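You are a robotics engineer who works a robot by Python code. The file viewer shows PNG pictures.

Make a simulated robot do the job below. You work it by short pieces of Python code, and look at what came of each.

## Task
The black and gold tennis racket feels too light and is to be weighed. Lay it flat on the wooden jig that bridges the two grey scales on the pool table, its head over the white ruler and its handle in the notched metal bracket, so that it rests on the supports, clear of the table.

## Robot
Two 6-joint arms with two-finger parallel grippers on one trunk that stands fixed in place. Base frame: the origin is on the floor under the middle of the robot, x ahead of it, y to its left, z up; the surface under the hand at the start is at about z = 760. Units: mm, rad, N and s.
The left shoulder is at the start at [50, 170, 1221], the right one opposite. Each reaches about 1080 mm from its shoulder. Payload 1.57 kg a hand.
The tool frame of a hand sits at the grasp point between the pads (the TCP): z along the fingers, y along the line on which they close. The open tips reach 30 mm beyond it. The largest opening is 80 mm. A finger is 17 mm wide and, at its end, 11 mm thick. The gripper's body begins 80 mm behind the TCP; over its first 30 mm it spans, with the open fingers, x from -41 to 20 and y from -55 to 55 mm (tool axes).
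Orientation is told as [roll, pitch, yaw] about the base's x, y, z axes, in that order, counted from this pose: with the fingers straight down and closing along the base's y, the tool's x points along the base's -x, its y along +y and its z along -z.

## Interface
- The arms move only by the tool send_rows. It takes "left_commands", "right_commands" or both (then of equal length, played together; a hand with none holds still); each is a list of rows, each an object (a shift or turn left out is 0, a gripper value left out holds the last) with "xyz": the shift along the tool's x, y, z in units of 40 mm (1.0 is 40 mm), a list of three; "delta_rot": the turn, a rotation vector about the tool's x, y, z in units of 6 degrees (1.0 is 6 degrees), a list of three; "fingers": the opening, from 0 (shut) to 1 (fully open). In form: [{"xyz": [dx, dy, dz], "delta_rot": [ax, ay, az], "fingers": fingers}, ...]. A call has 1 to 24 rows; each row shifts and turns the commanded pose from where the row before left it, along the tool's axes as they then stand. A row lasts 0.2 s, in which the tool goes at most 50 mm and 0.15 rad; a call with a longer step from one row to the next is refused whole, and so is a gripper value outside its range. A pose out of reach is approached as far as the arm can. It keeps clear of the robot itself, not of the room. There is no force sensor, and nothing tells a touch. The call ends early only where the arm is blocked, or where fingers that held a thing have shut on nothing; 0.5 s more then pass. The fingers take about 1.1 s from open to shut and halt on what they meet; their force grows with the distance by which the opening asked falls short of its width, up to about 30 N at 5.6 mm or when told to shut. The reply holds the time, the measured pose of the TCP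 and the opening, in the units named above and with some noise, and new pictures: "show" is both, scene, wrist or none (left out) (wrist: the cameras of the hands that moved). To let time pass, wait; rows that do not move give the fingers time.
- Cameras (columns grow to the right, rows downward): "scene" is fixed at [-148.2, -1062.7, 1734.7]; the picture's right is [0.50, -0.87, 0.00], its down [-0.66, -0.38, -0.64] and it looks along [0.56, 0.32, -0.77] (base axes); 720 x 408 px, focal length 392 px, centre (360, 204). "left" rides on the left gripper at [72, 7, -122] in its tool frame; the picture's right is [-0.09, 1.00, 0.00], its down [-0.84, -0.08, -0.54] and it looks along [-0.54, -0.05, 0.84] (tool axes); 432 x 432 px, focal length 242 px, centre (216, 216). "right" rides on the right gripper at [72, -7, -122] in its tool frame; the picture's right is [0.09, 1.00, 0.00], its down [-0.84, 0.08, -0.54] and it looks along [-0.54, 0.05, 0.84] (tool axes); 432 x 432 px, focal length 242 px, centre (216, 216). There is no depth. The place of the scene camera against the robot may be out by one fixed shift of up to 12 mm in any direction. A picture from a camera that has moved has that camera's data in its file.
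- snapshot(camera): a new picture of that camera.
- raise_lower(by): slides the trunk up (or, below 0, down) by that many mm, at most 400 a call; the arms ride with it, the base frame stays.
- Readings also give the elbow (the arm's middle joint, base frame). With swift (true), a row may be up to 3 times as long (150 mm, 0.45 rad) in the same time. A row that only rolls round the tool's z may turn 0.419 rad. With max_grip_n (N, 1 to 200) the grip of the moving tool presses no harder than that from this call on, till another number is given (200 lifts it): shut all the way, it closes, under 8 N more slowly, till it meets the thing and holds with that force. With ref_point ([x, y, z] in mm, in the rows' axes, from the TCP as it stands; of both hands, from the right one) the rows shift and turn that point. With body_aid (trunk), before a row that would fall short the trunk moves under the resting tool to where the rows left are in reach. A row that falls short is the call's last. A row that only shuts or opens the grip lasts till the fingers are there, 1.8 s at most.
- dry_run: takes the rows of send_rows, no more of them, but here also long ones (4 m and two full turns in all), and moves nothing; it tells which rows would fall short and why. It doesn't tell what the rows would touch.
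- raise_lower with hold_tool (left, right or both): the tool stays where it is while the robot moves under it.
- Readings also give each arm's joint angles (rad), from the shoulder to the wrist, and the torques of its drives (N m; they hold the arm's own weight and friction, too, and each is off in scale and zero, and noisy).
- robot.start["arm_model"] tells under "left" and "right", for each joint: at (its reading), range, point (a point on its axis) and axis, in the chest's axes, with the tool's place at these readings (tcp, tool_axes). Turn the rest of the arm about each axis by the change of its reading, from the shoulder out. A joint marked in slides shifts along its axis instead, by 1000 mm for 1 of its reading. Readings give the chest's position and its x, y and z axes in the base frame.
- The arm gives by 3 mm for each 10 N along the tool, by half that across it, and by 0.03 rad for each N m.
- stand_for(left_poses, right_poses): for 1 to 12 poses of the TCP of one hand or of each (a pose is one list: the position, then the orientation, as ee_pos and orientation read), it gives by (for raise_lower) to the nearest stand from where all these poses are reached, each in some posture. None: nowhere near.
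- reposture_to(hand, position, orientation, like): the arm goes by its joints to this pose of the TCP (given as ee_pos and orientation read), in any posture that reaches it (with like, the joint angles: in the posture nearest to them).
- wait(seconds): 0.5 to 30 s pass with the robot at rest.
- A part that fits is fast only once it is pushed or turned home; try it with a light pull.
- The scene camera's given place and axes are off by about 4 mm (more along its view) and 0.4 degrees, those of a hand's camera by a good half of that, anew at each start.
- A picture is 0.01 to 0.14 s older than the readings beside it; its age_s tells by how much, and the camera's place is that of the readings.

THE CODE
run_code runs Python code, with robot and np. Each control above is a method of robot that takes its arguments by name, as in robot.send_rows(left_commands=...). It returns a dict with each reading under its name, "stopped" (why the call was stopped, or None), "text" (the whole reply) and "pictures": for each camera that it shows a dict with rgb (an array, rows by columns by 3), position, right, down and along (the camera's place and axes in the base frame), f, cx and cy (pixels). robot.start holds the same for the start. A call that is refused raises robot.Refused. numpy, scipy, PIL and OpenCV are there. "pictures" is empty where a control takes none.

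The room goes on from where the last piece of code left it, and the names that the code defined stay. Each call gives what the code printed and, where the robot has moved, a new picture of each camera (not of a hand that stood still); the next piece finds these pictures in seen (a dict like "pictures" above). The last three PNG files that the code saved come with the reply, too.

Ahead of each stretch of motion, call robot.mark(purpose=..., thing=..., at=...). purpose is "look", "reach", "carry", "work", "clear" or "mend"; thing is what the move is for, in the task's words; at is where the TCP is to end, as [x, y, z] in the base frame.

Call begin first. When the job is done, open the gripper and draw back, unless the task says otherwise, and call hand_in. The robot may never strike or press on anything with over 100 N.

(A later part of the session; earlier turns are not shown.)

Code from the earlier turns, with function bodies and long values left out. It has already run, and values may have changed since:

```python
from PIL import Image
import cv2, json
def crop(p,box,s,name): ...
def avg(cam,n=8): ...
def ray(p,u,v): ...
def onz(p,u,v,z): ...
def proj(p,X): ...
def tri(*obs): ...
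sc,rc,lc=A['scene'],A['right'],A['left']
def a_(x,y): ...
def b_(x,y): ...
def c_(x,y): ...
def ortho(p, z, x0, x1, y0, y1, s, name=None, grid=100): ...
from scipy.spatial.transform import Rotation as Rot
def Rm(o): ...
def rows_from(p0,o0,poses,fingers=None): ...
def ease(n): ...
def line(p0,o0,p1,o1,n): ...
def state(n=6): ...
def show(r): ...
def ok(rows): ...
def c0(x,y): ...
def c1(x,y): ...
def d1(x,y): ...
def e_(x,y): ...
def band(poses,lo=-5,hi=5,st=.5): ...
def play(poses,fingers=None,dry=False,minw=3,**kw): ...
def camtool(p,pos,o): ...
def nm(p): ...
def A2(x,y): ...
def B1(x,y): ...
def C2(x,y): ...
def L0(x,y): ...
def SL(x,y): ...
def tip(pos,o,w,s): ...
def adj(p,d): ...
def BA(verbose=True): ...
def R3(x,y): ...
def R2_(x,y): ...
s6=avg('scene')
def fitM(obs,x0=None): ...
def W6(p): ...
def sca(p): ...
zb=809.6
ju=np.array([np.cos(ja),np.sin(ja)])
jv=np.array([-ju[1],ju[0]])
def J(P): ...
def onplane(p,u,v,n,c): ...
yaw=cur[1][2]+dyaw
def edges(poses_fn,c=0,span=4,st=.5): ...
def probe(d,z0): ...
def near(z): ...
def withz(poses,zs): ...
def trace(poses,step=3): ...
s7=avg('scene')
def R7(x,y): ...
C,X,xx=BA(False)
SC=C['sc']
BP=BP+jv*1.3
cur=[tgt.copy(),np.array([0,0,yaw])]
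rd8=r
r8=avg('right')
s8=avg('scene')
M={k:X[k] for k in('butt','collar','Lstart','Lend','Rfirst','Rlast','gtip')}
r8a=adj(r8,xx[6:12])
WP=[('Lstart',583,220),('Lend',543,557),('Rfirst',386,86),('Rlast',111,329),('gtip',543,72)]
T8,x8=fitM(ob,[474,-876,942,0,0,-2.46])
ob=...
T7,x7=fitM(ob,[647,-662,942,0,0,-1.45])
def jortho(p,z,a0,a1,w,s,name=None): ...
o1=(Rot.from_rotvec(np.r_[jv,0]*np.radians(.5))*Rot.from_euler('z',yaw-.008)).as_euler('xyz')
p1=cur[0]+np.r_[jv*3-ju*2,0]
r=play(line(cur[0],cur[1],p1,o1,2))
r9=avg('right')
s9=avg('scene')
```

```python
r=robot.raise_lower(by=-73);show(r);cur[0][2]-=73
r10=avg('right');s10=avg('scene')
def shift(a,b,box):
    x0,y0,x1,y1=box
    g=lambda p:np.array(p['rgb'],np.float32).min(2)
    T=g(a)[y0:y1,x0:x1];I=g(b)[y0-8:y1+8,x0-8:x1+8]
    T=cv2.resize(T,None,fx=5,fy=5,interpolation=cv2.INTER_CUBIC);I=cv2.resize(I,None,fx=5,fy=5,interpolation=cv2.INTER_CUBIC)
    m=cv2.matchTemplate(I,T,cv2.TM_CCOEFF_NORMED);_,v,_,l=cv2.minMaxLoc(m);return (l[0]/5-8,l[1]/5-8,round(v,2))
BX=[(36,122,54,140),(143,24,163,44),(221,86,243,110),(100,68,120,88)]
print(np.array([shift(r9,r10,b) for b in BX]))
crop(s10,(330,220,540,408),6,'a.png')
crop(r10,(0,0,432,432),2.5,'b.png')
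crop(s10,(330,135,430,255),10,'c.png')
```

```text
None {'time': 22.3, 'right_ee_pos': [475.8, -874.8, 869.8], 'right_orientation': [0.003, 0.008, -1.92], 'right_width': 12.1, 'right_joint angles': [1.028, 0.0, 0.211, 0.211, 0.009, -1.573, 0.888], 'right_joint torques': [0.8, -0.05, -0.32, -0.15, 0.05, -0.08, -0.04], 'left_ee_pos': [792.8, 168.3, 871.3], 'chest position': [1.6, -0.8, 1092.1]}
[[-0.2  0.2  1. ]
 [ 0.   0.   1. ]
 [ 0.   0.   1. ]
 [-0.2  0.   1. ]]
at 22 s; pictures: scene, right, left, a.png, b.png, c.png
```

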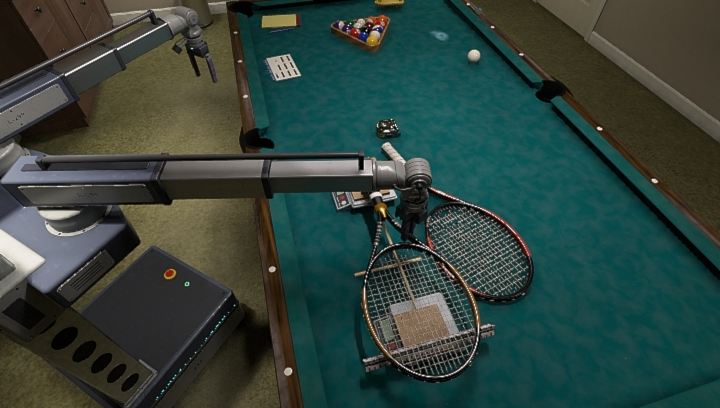

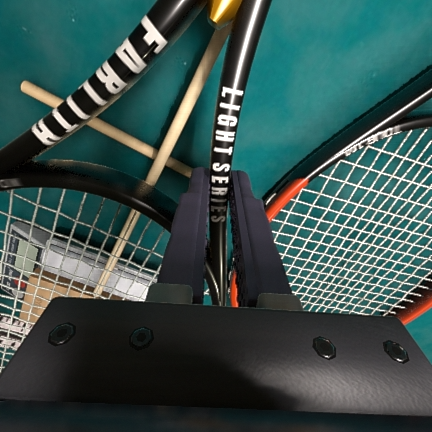

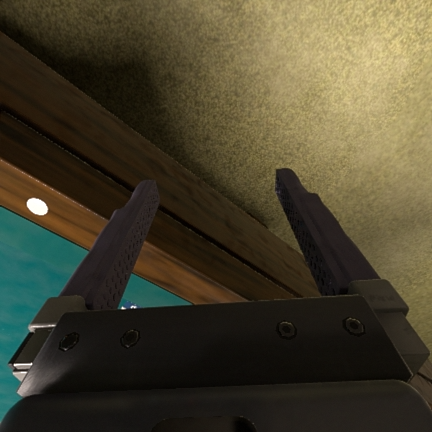

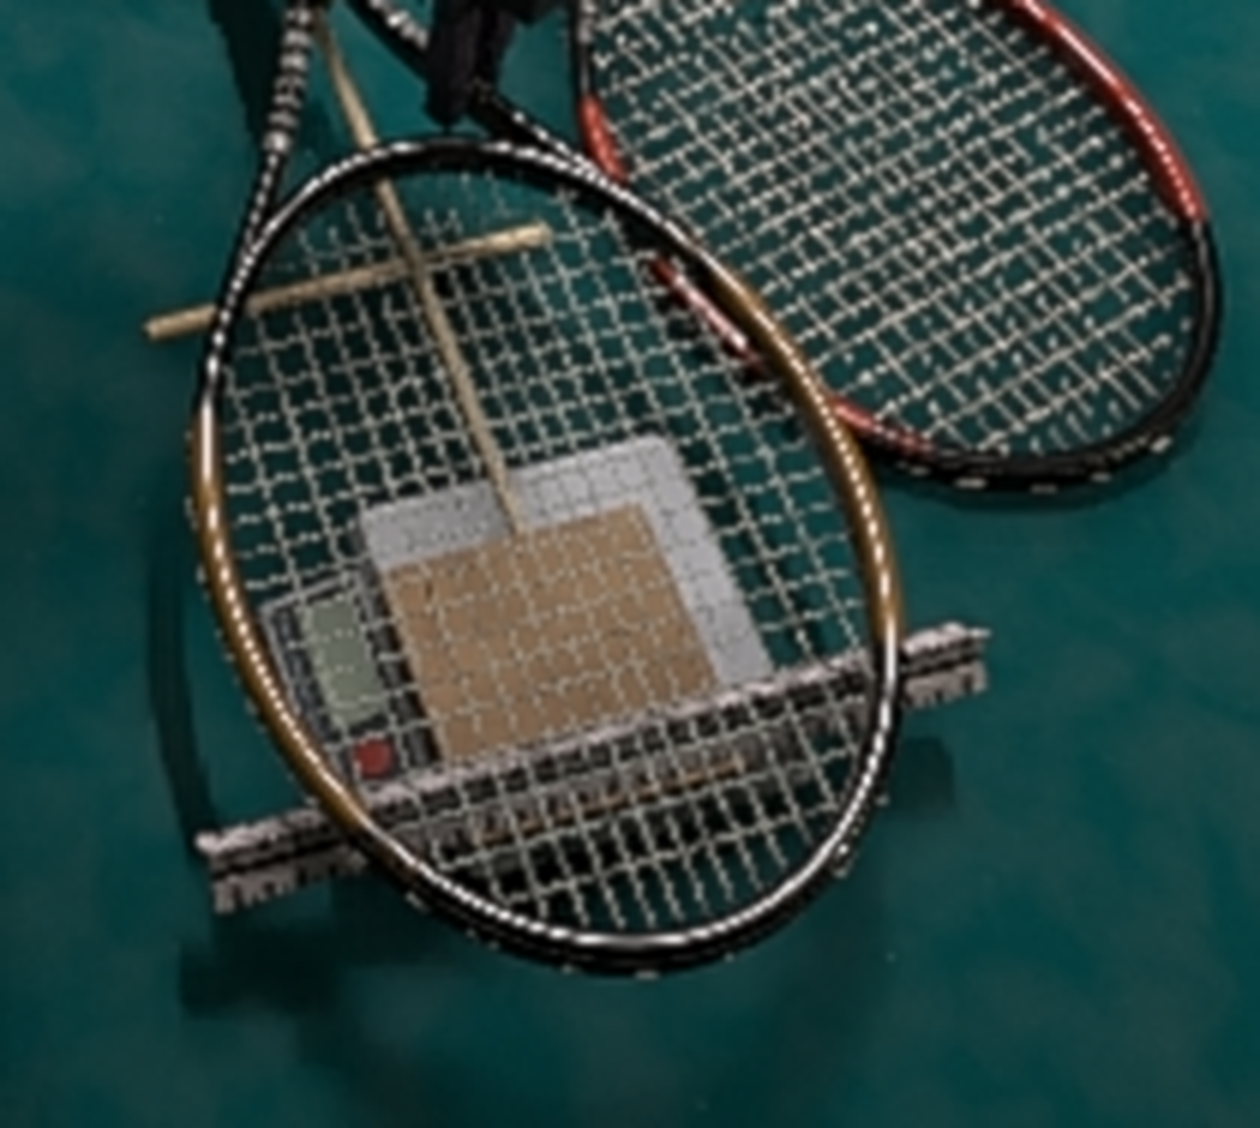

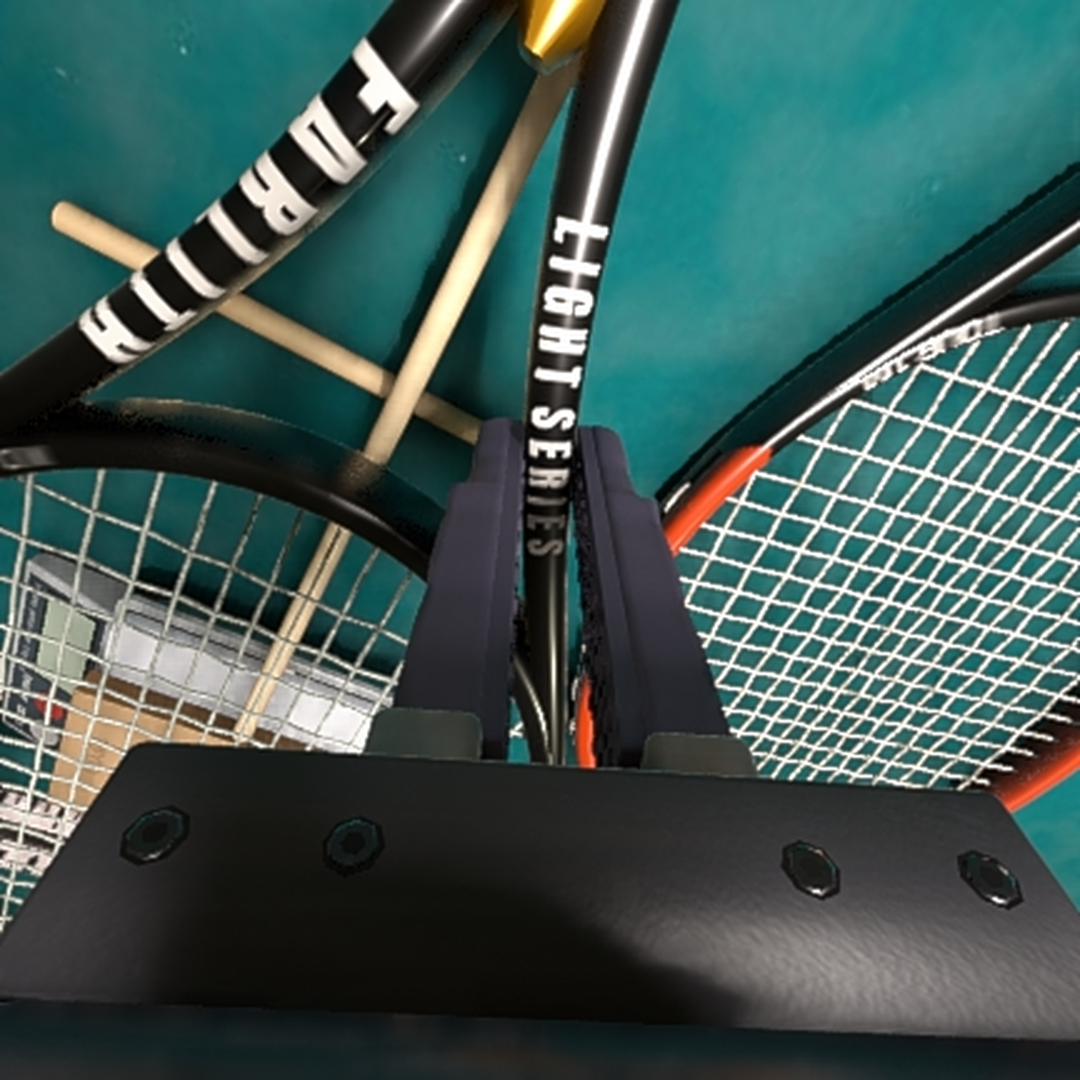

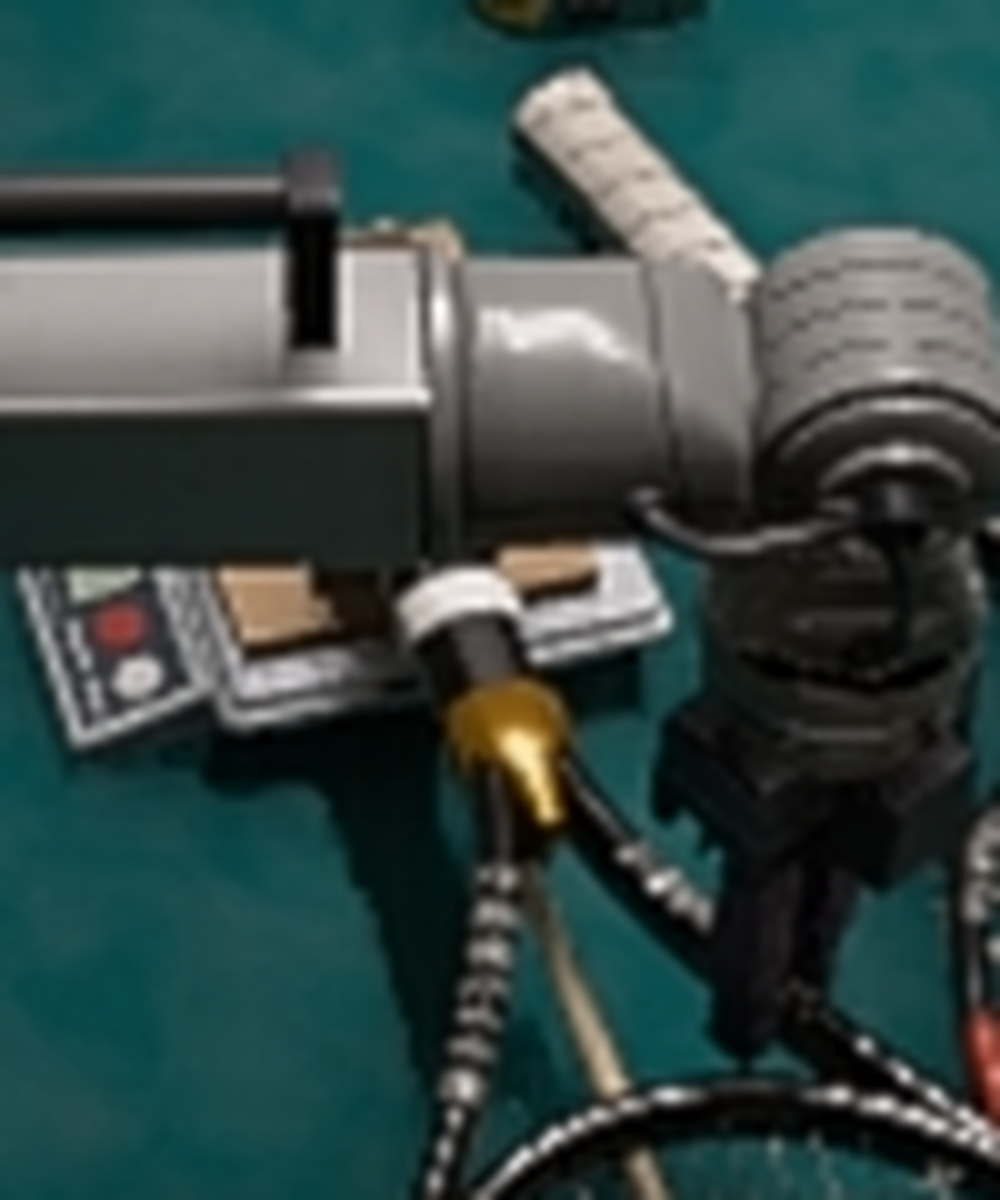

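```python
r=robot.raise_lower(by=-4);show(r);cur[0][2]-=4
r11=avg('right');s11=avg('scene')
print(np.array([shift(r9,r11,b) for b in BX]))
print('scene racket',np.array([shift(s10,s11,b) for b in[(372,200,390,220),(415,370,460,384),(380,240,420,252)]]))
print('jig',np.array([shift(s6,s11,b) for b in[(360,355,378,374),(482,322,497,338),(335,194,355,210)]]))
crop(s11,(330,135,540,408),4,'a.png')
```

```text
None {'time': 23.0, 'right_ee_pos': [476.5, -876.2, 869.4], 'right_orientation': [-0.001, 0.008, -1.919], 'right_width': 12.1, 'right_joint angles': [1.028, 0.0, 0.213, 0.213, 0.005, -1.576, 0.89], 'right_joint torques': [0.2, -0.04, -3.0, -2.9, 0.09, -1.15, -0.03], 'left_ee_pos': [791.6, 171.1, 867.7], 'chest position': [-0.7, 0.2, 1087.4]}
[[-0.4   0.4   1.  ]
 [ 0.    0.    1.  ]
 [ 0.    0.2   0.99]
 [-0.2   0.2   1.  ]]
scene racket [[ 0.    0.2   0.98]
 [-0.2   0.4   0.86]
 [ 0.2   0.4   0.82]]
jig [[ 0.    0.2   0.95]
 [-0.2   0.    0.98]
 [ 0.    0.    1.  ]]
at 23 s; pictures: scene, left, a.png
```

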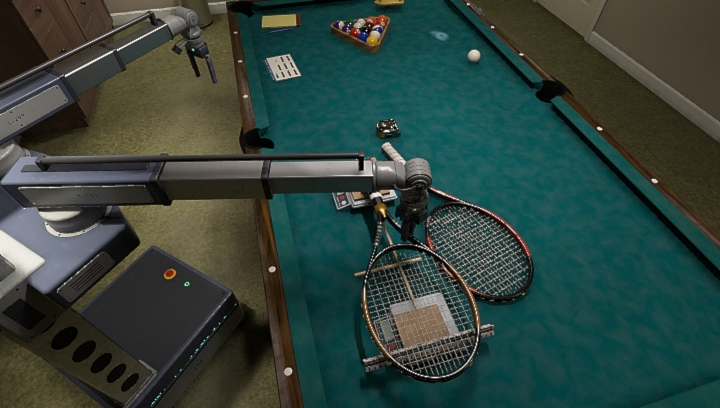

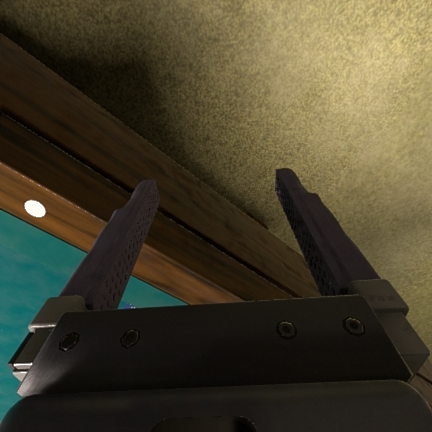

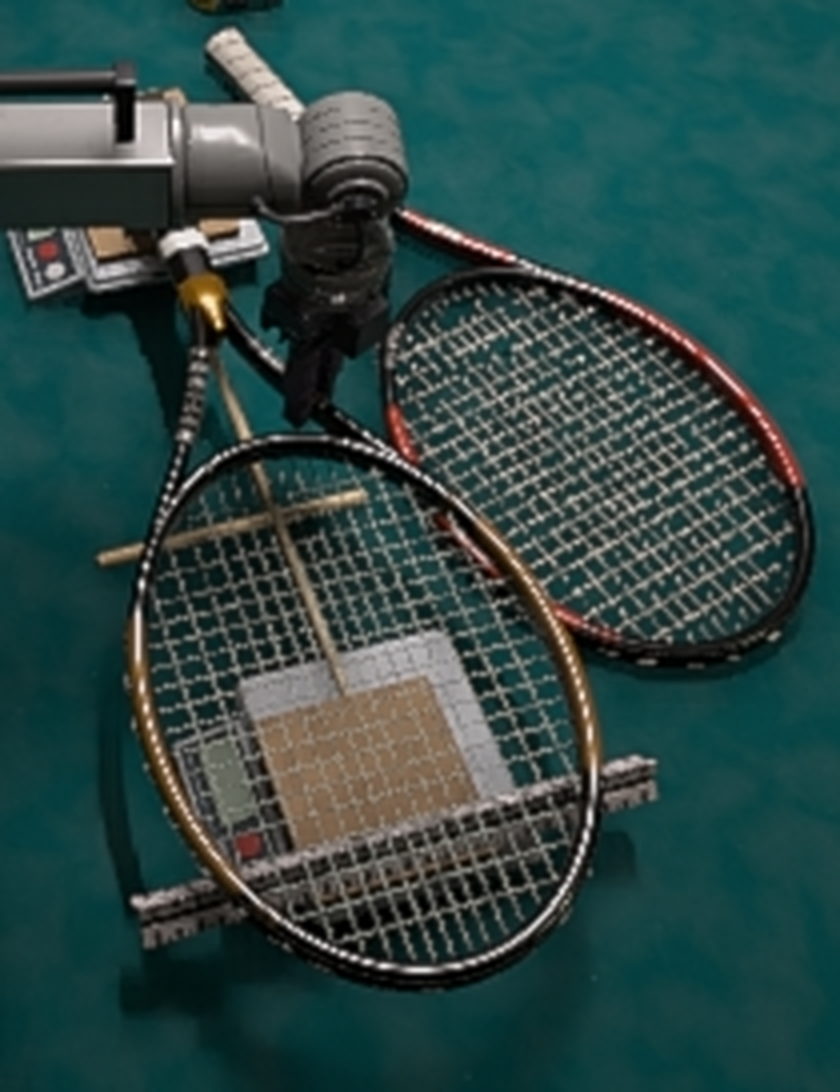

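```python
robot.mark(purpose='clear',thing='black and gold tennis racket',at=[476,-875,1016])
r=robot.send_rows(right_commands=[{'fingers':.4}]);show(r)
r12=avg('right',3)
print(np.array([shift(r11,r12,b) for b in BX]))
assert r['right_width']>25
r=robot.raise_lower(by=150);show(r);cur[0][2]+=150
r13=avg('right');s13=avg('scene')
crop(s13,(320,135,540,408),4,'a.png')
crop(s13,(325,145,415,235),12,'b.png')
Image.fromarray(np.hstack([jortho(sca(s13),847,-30,720,180,1.5),jortho(sca(s6),847,-30,720,180,1.5)])).save('c.png')
print('jig',np.array([shift(s6,s13,b) for b in[(360,355,378,374),(482,322,497,338),(335,194,355,210),(500,230,535,300),(375,118,402,140)]]))
```

```text
None {'time': 24.1, 'right_ee_pos': [476.2, -875.6, 866.3], 'right_orientation': [-0.001, 0.008, -1.919], 'right_width': 32.4, 'right_joint angles': [1.028, 0.0, 0.211, 0.211, 0.005, -1.574, 0.89], 'right_joint torques': [0.21, -0.05, 0.05, 0.24, 0.01, -0.03, -0.02], 'left_ee_pos': [792.4, 168.3, 866.0], 'chest position': [0.9, -1.5, 1087.4]}
[[-2.4   2.6   1.  ]
 [-0.2   0.8   0.99]
 [ 1.4   2.2   0.99]
 [-1.2   1.8   1.  ]]
None {'time': 26.4, 'right_ee_pos': [476.6, -874.4, 1015.1], 'right_orientation': [-0.001, 0.008, -1.919], 'right_width': 32.4, 'right_joint angles': [1.028, 0.0, 0.211, 0.211, 0.005, -1.574, 0.89], 'right_joint torques': [-0.56, -0.03, -0.11, 0.05, -0.03, -0.04, -0.01], 'left_ee_pos': [792.5, 167.9, 1015.7], 'chest position': [1.0, -1.3, 1235.3]}
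jig [[-0.2   0.2   0.95]
 [-0.2   0.    0.98]
 [ 0.    0.    1.  ]
 [ 0.    0.    1.  ]
 [ 3.   -8.    0.34]]
at 26 s; pictures: scene, right, left, a.png, b.png, c.png
```

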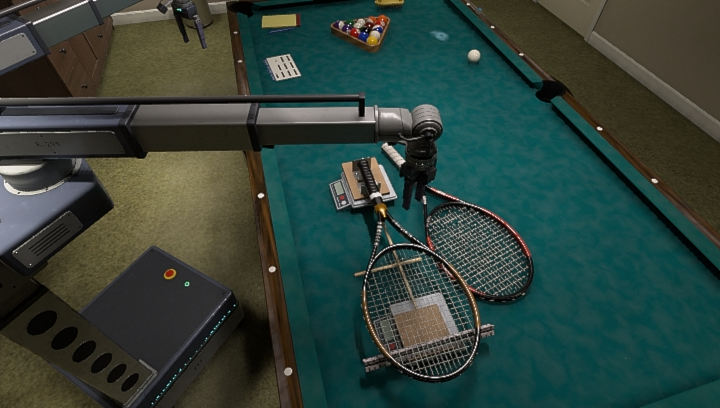

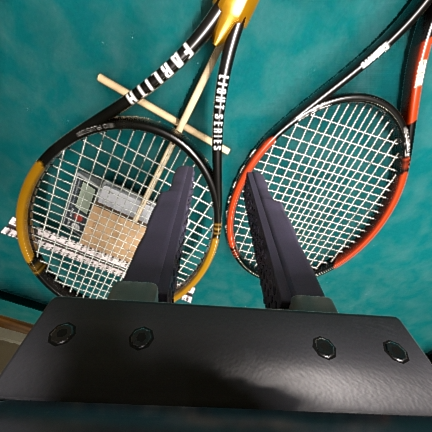

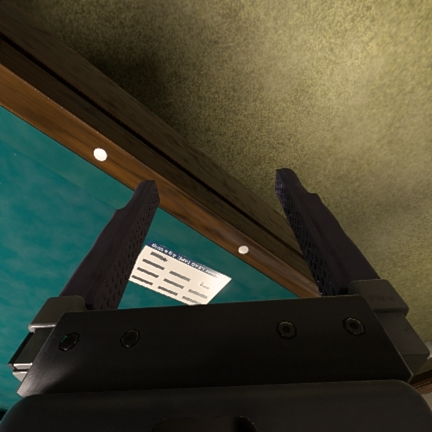

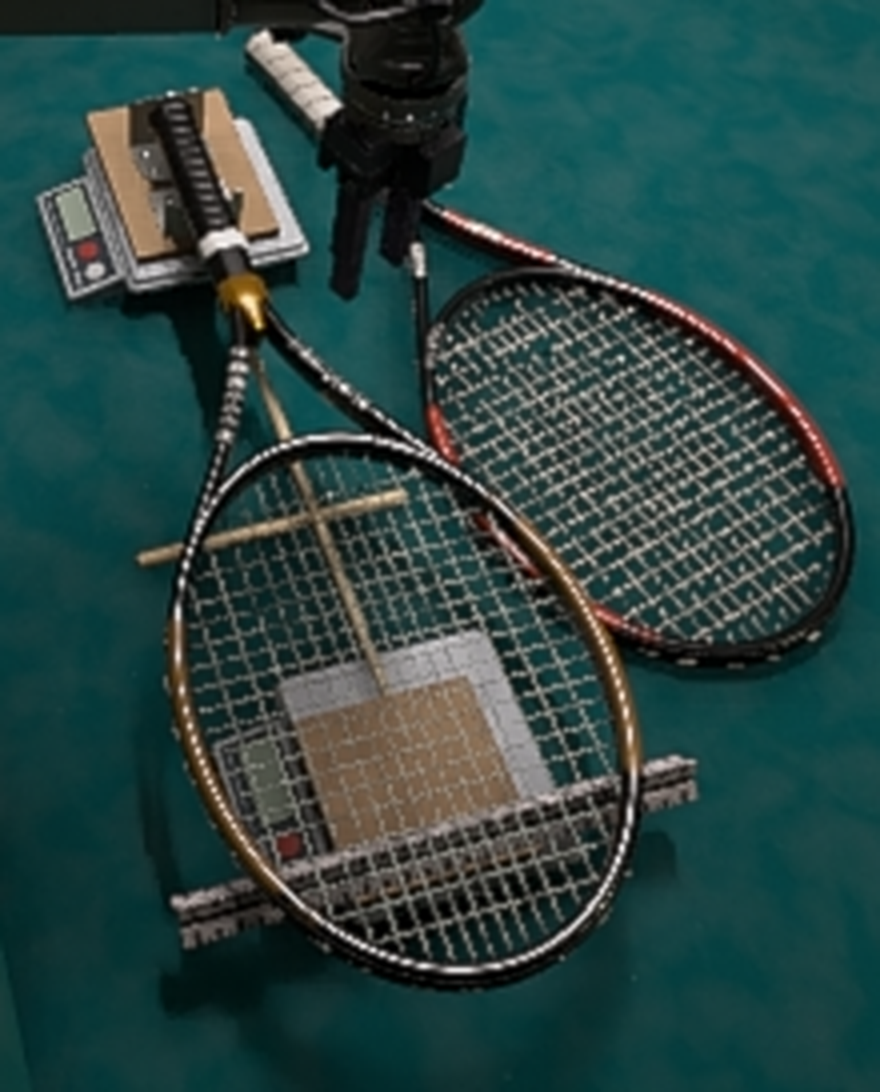

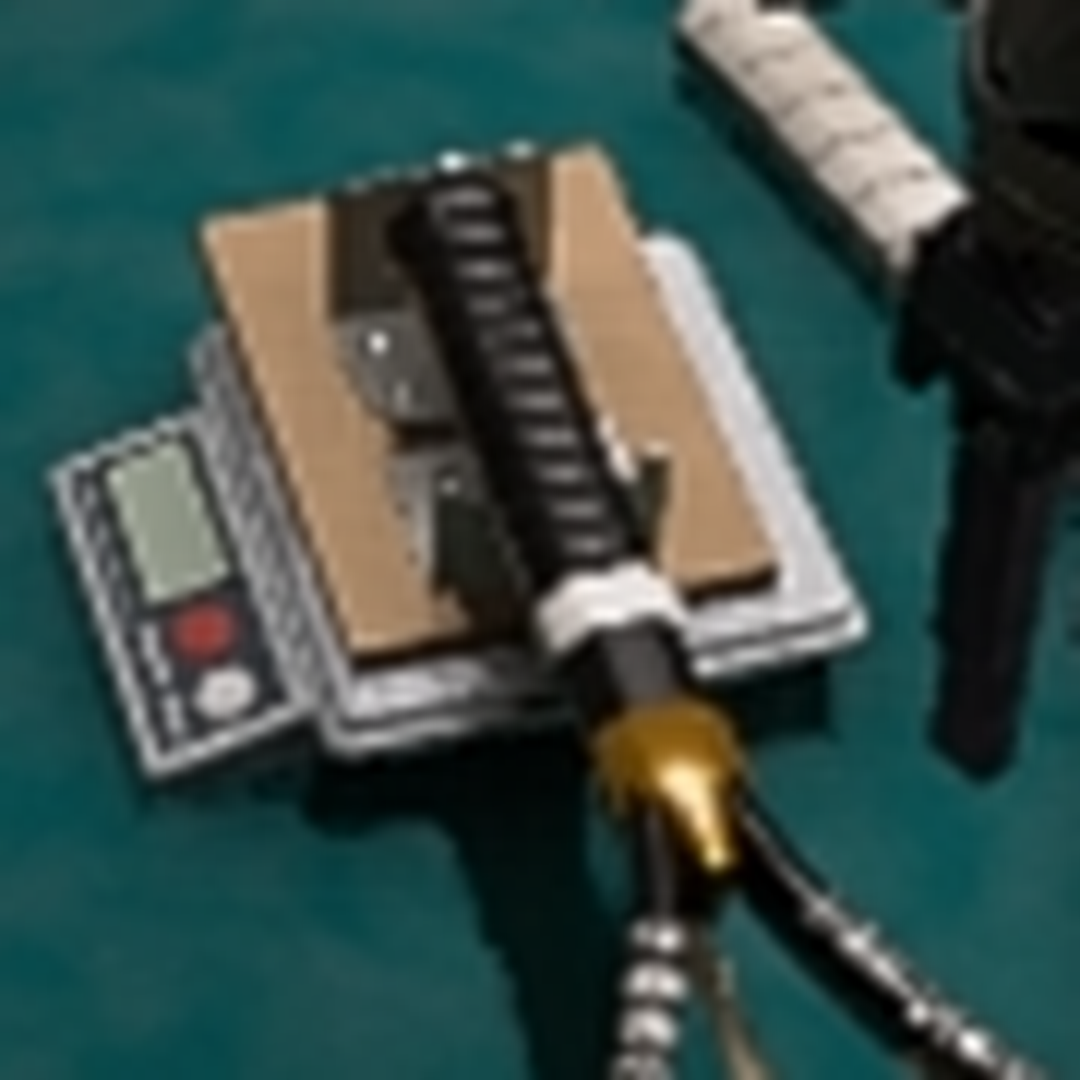

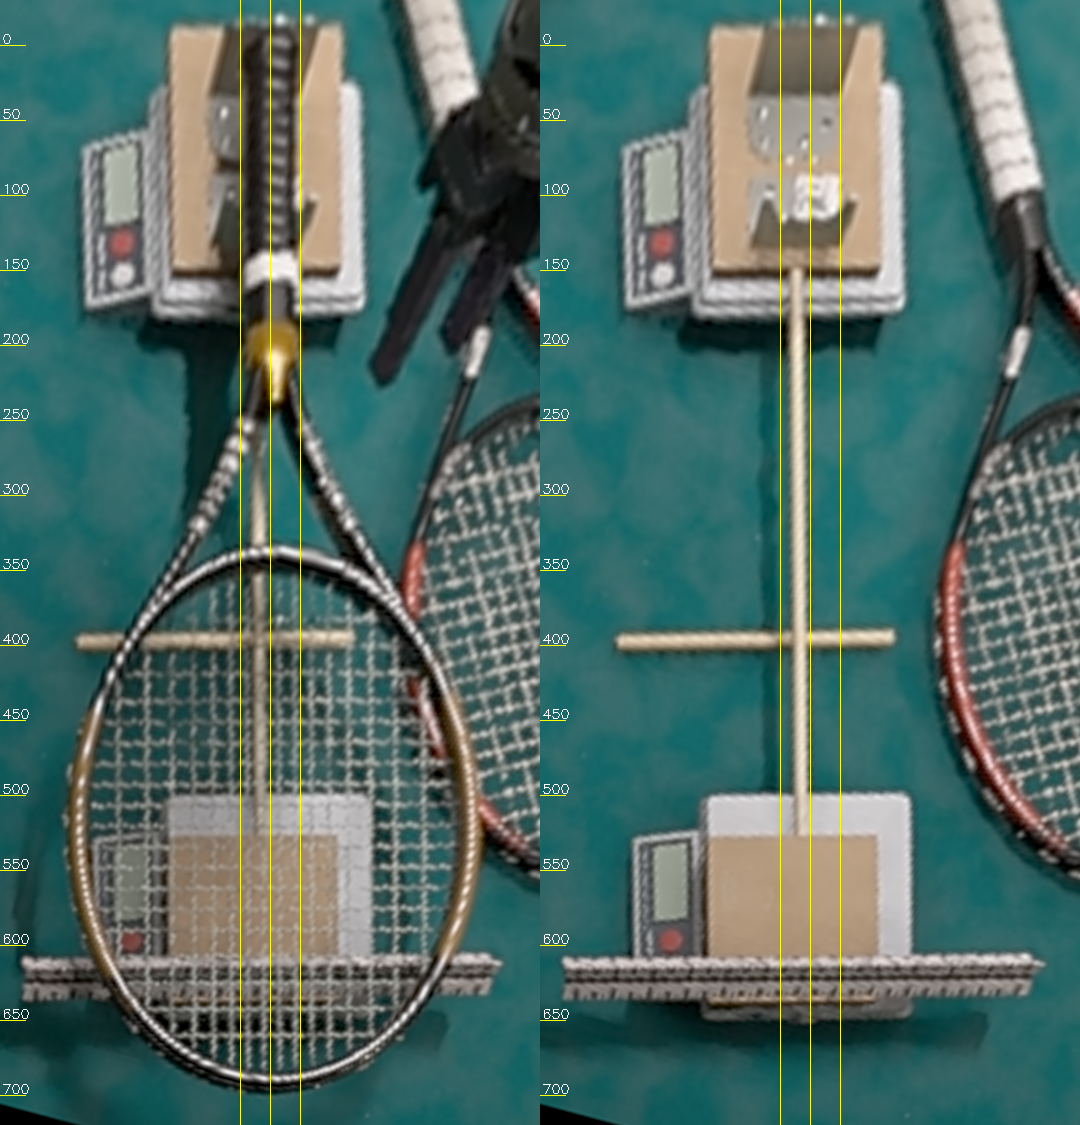

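```python
p=adj(r13,xx[6:12])
ob=[('Lstart',p,225,75),('Lend',p,217.5,152),('Rlast',p,132,97.5),('gR0',p,40,163),('gL0',p,216,239)]
ob+=[(k,SC,320+x/4,135+y/4) for k,x,y in[('collar',222,240),('Rfirst',239,352),('Rlast',227,433),('gR1',277,893),('gL1',632,765),('gL0',526,526)]]
T,x=fitM(ob,[476,-875,868,0,0,-2.46])
for k in('butt','collar','gR0','gL0','gR1','gL1'): print(k,J(T(M[k])))
print('settled',np.array([shift(s11,s13,b) for b in[(372,200,390,220),(415,370,460,384)]]),'tape',shift(sc,s11,(375,118,402,140)))
```

```text
res [0.6 1.1 0.3 0.5 0.4 0.7 1.  0.8 2.6 1.6 2. ]
pose [ 478.378 -875.105  870.468] [   0.667   -0.282 -140.471]
butt [ 10.6   0.9 851.7]
collar [160.4  -0.9 864.9]
gR0 [ 449.3 -118.1  858.5]
gL0 [439.1 116.3 861. ]
gR1 [ 624.8 -103.5  859.7]
gL1 [612.7 108.4 862. ]
settled [[ 0.    0.    0.99]
 [-0.2   0.    0.99]] tape (0.0, 0.0, 1.0)
at 26 s; pictures: none, as the robot has not moved
```

Request:
hand_in()

```text
Handed in.
```

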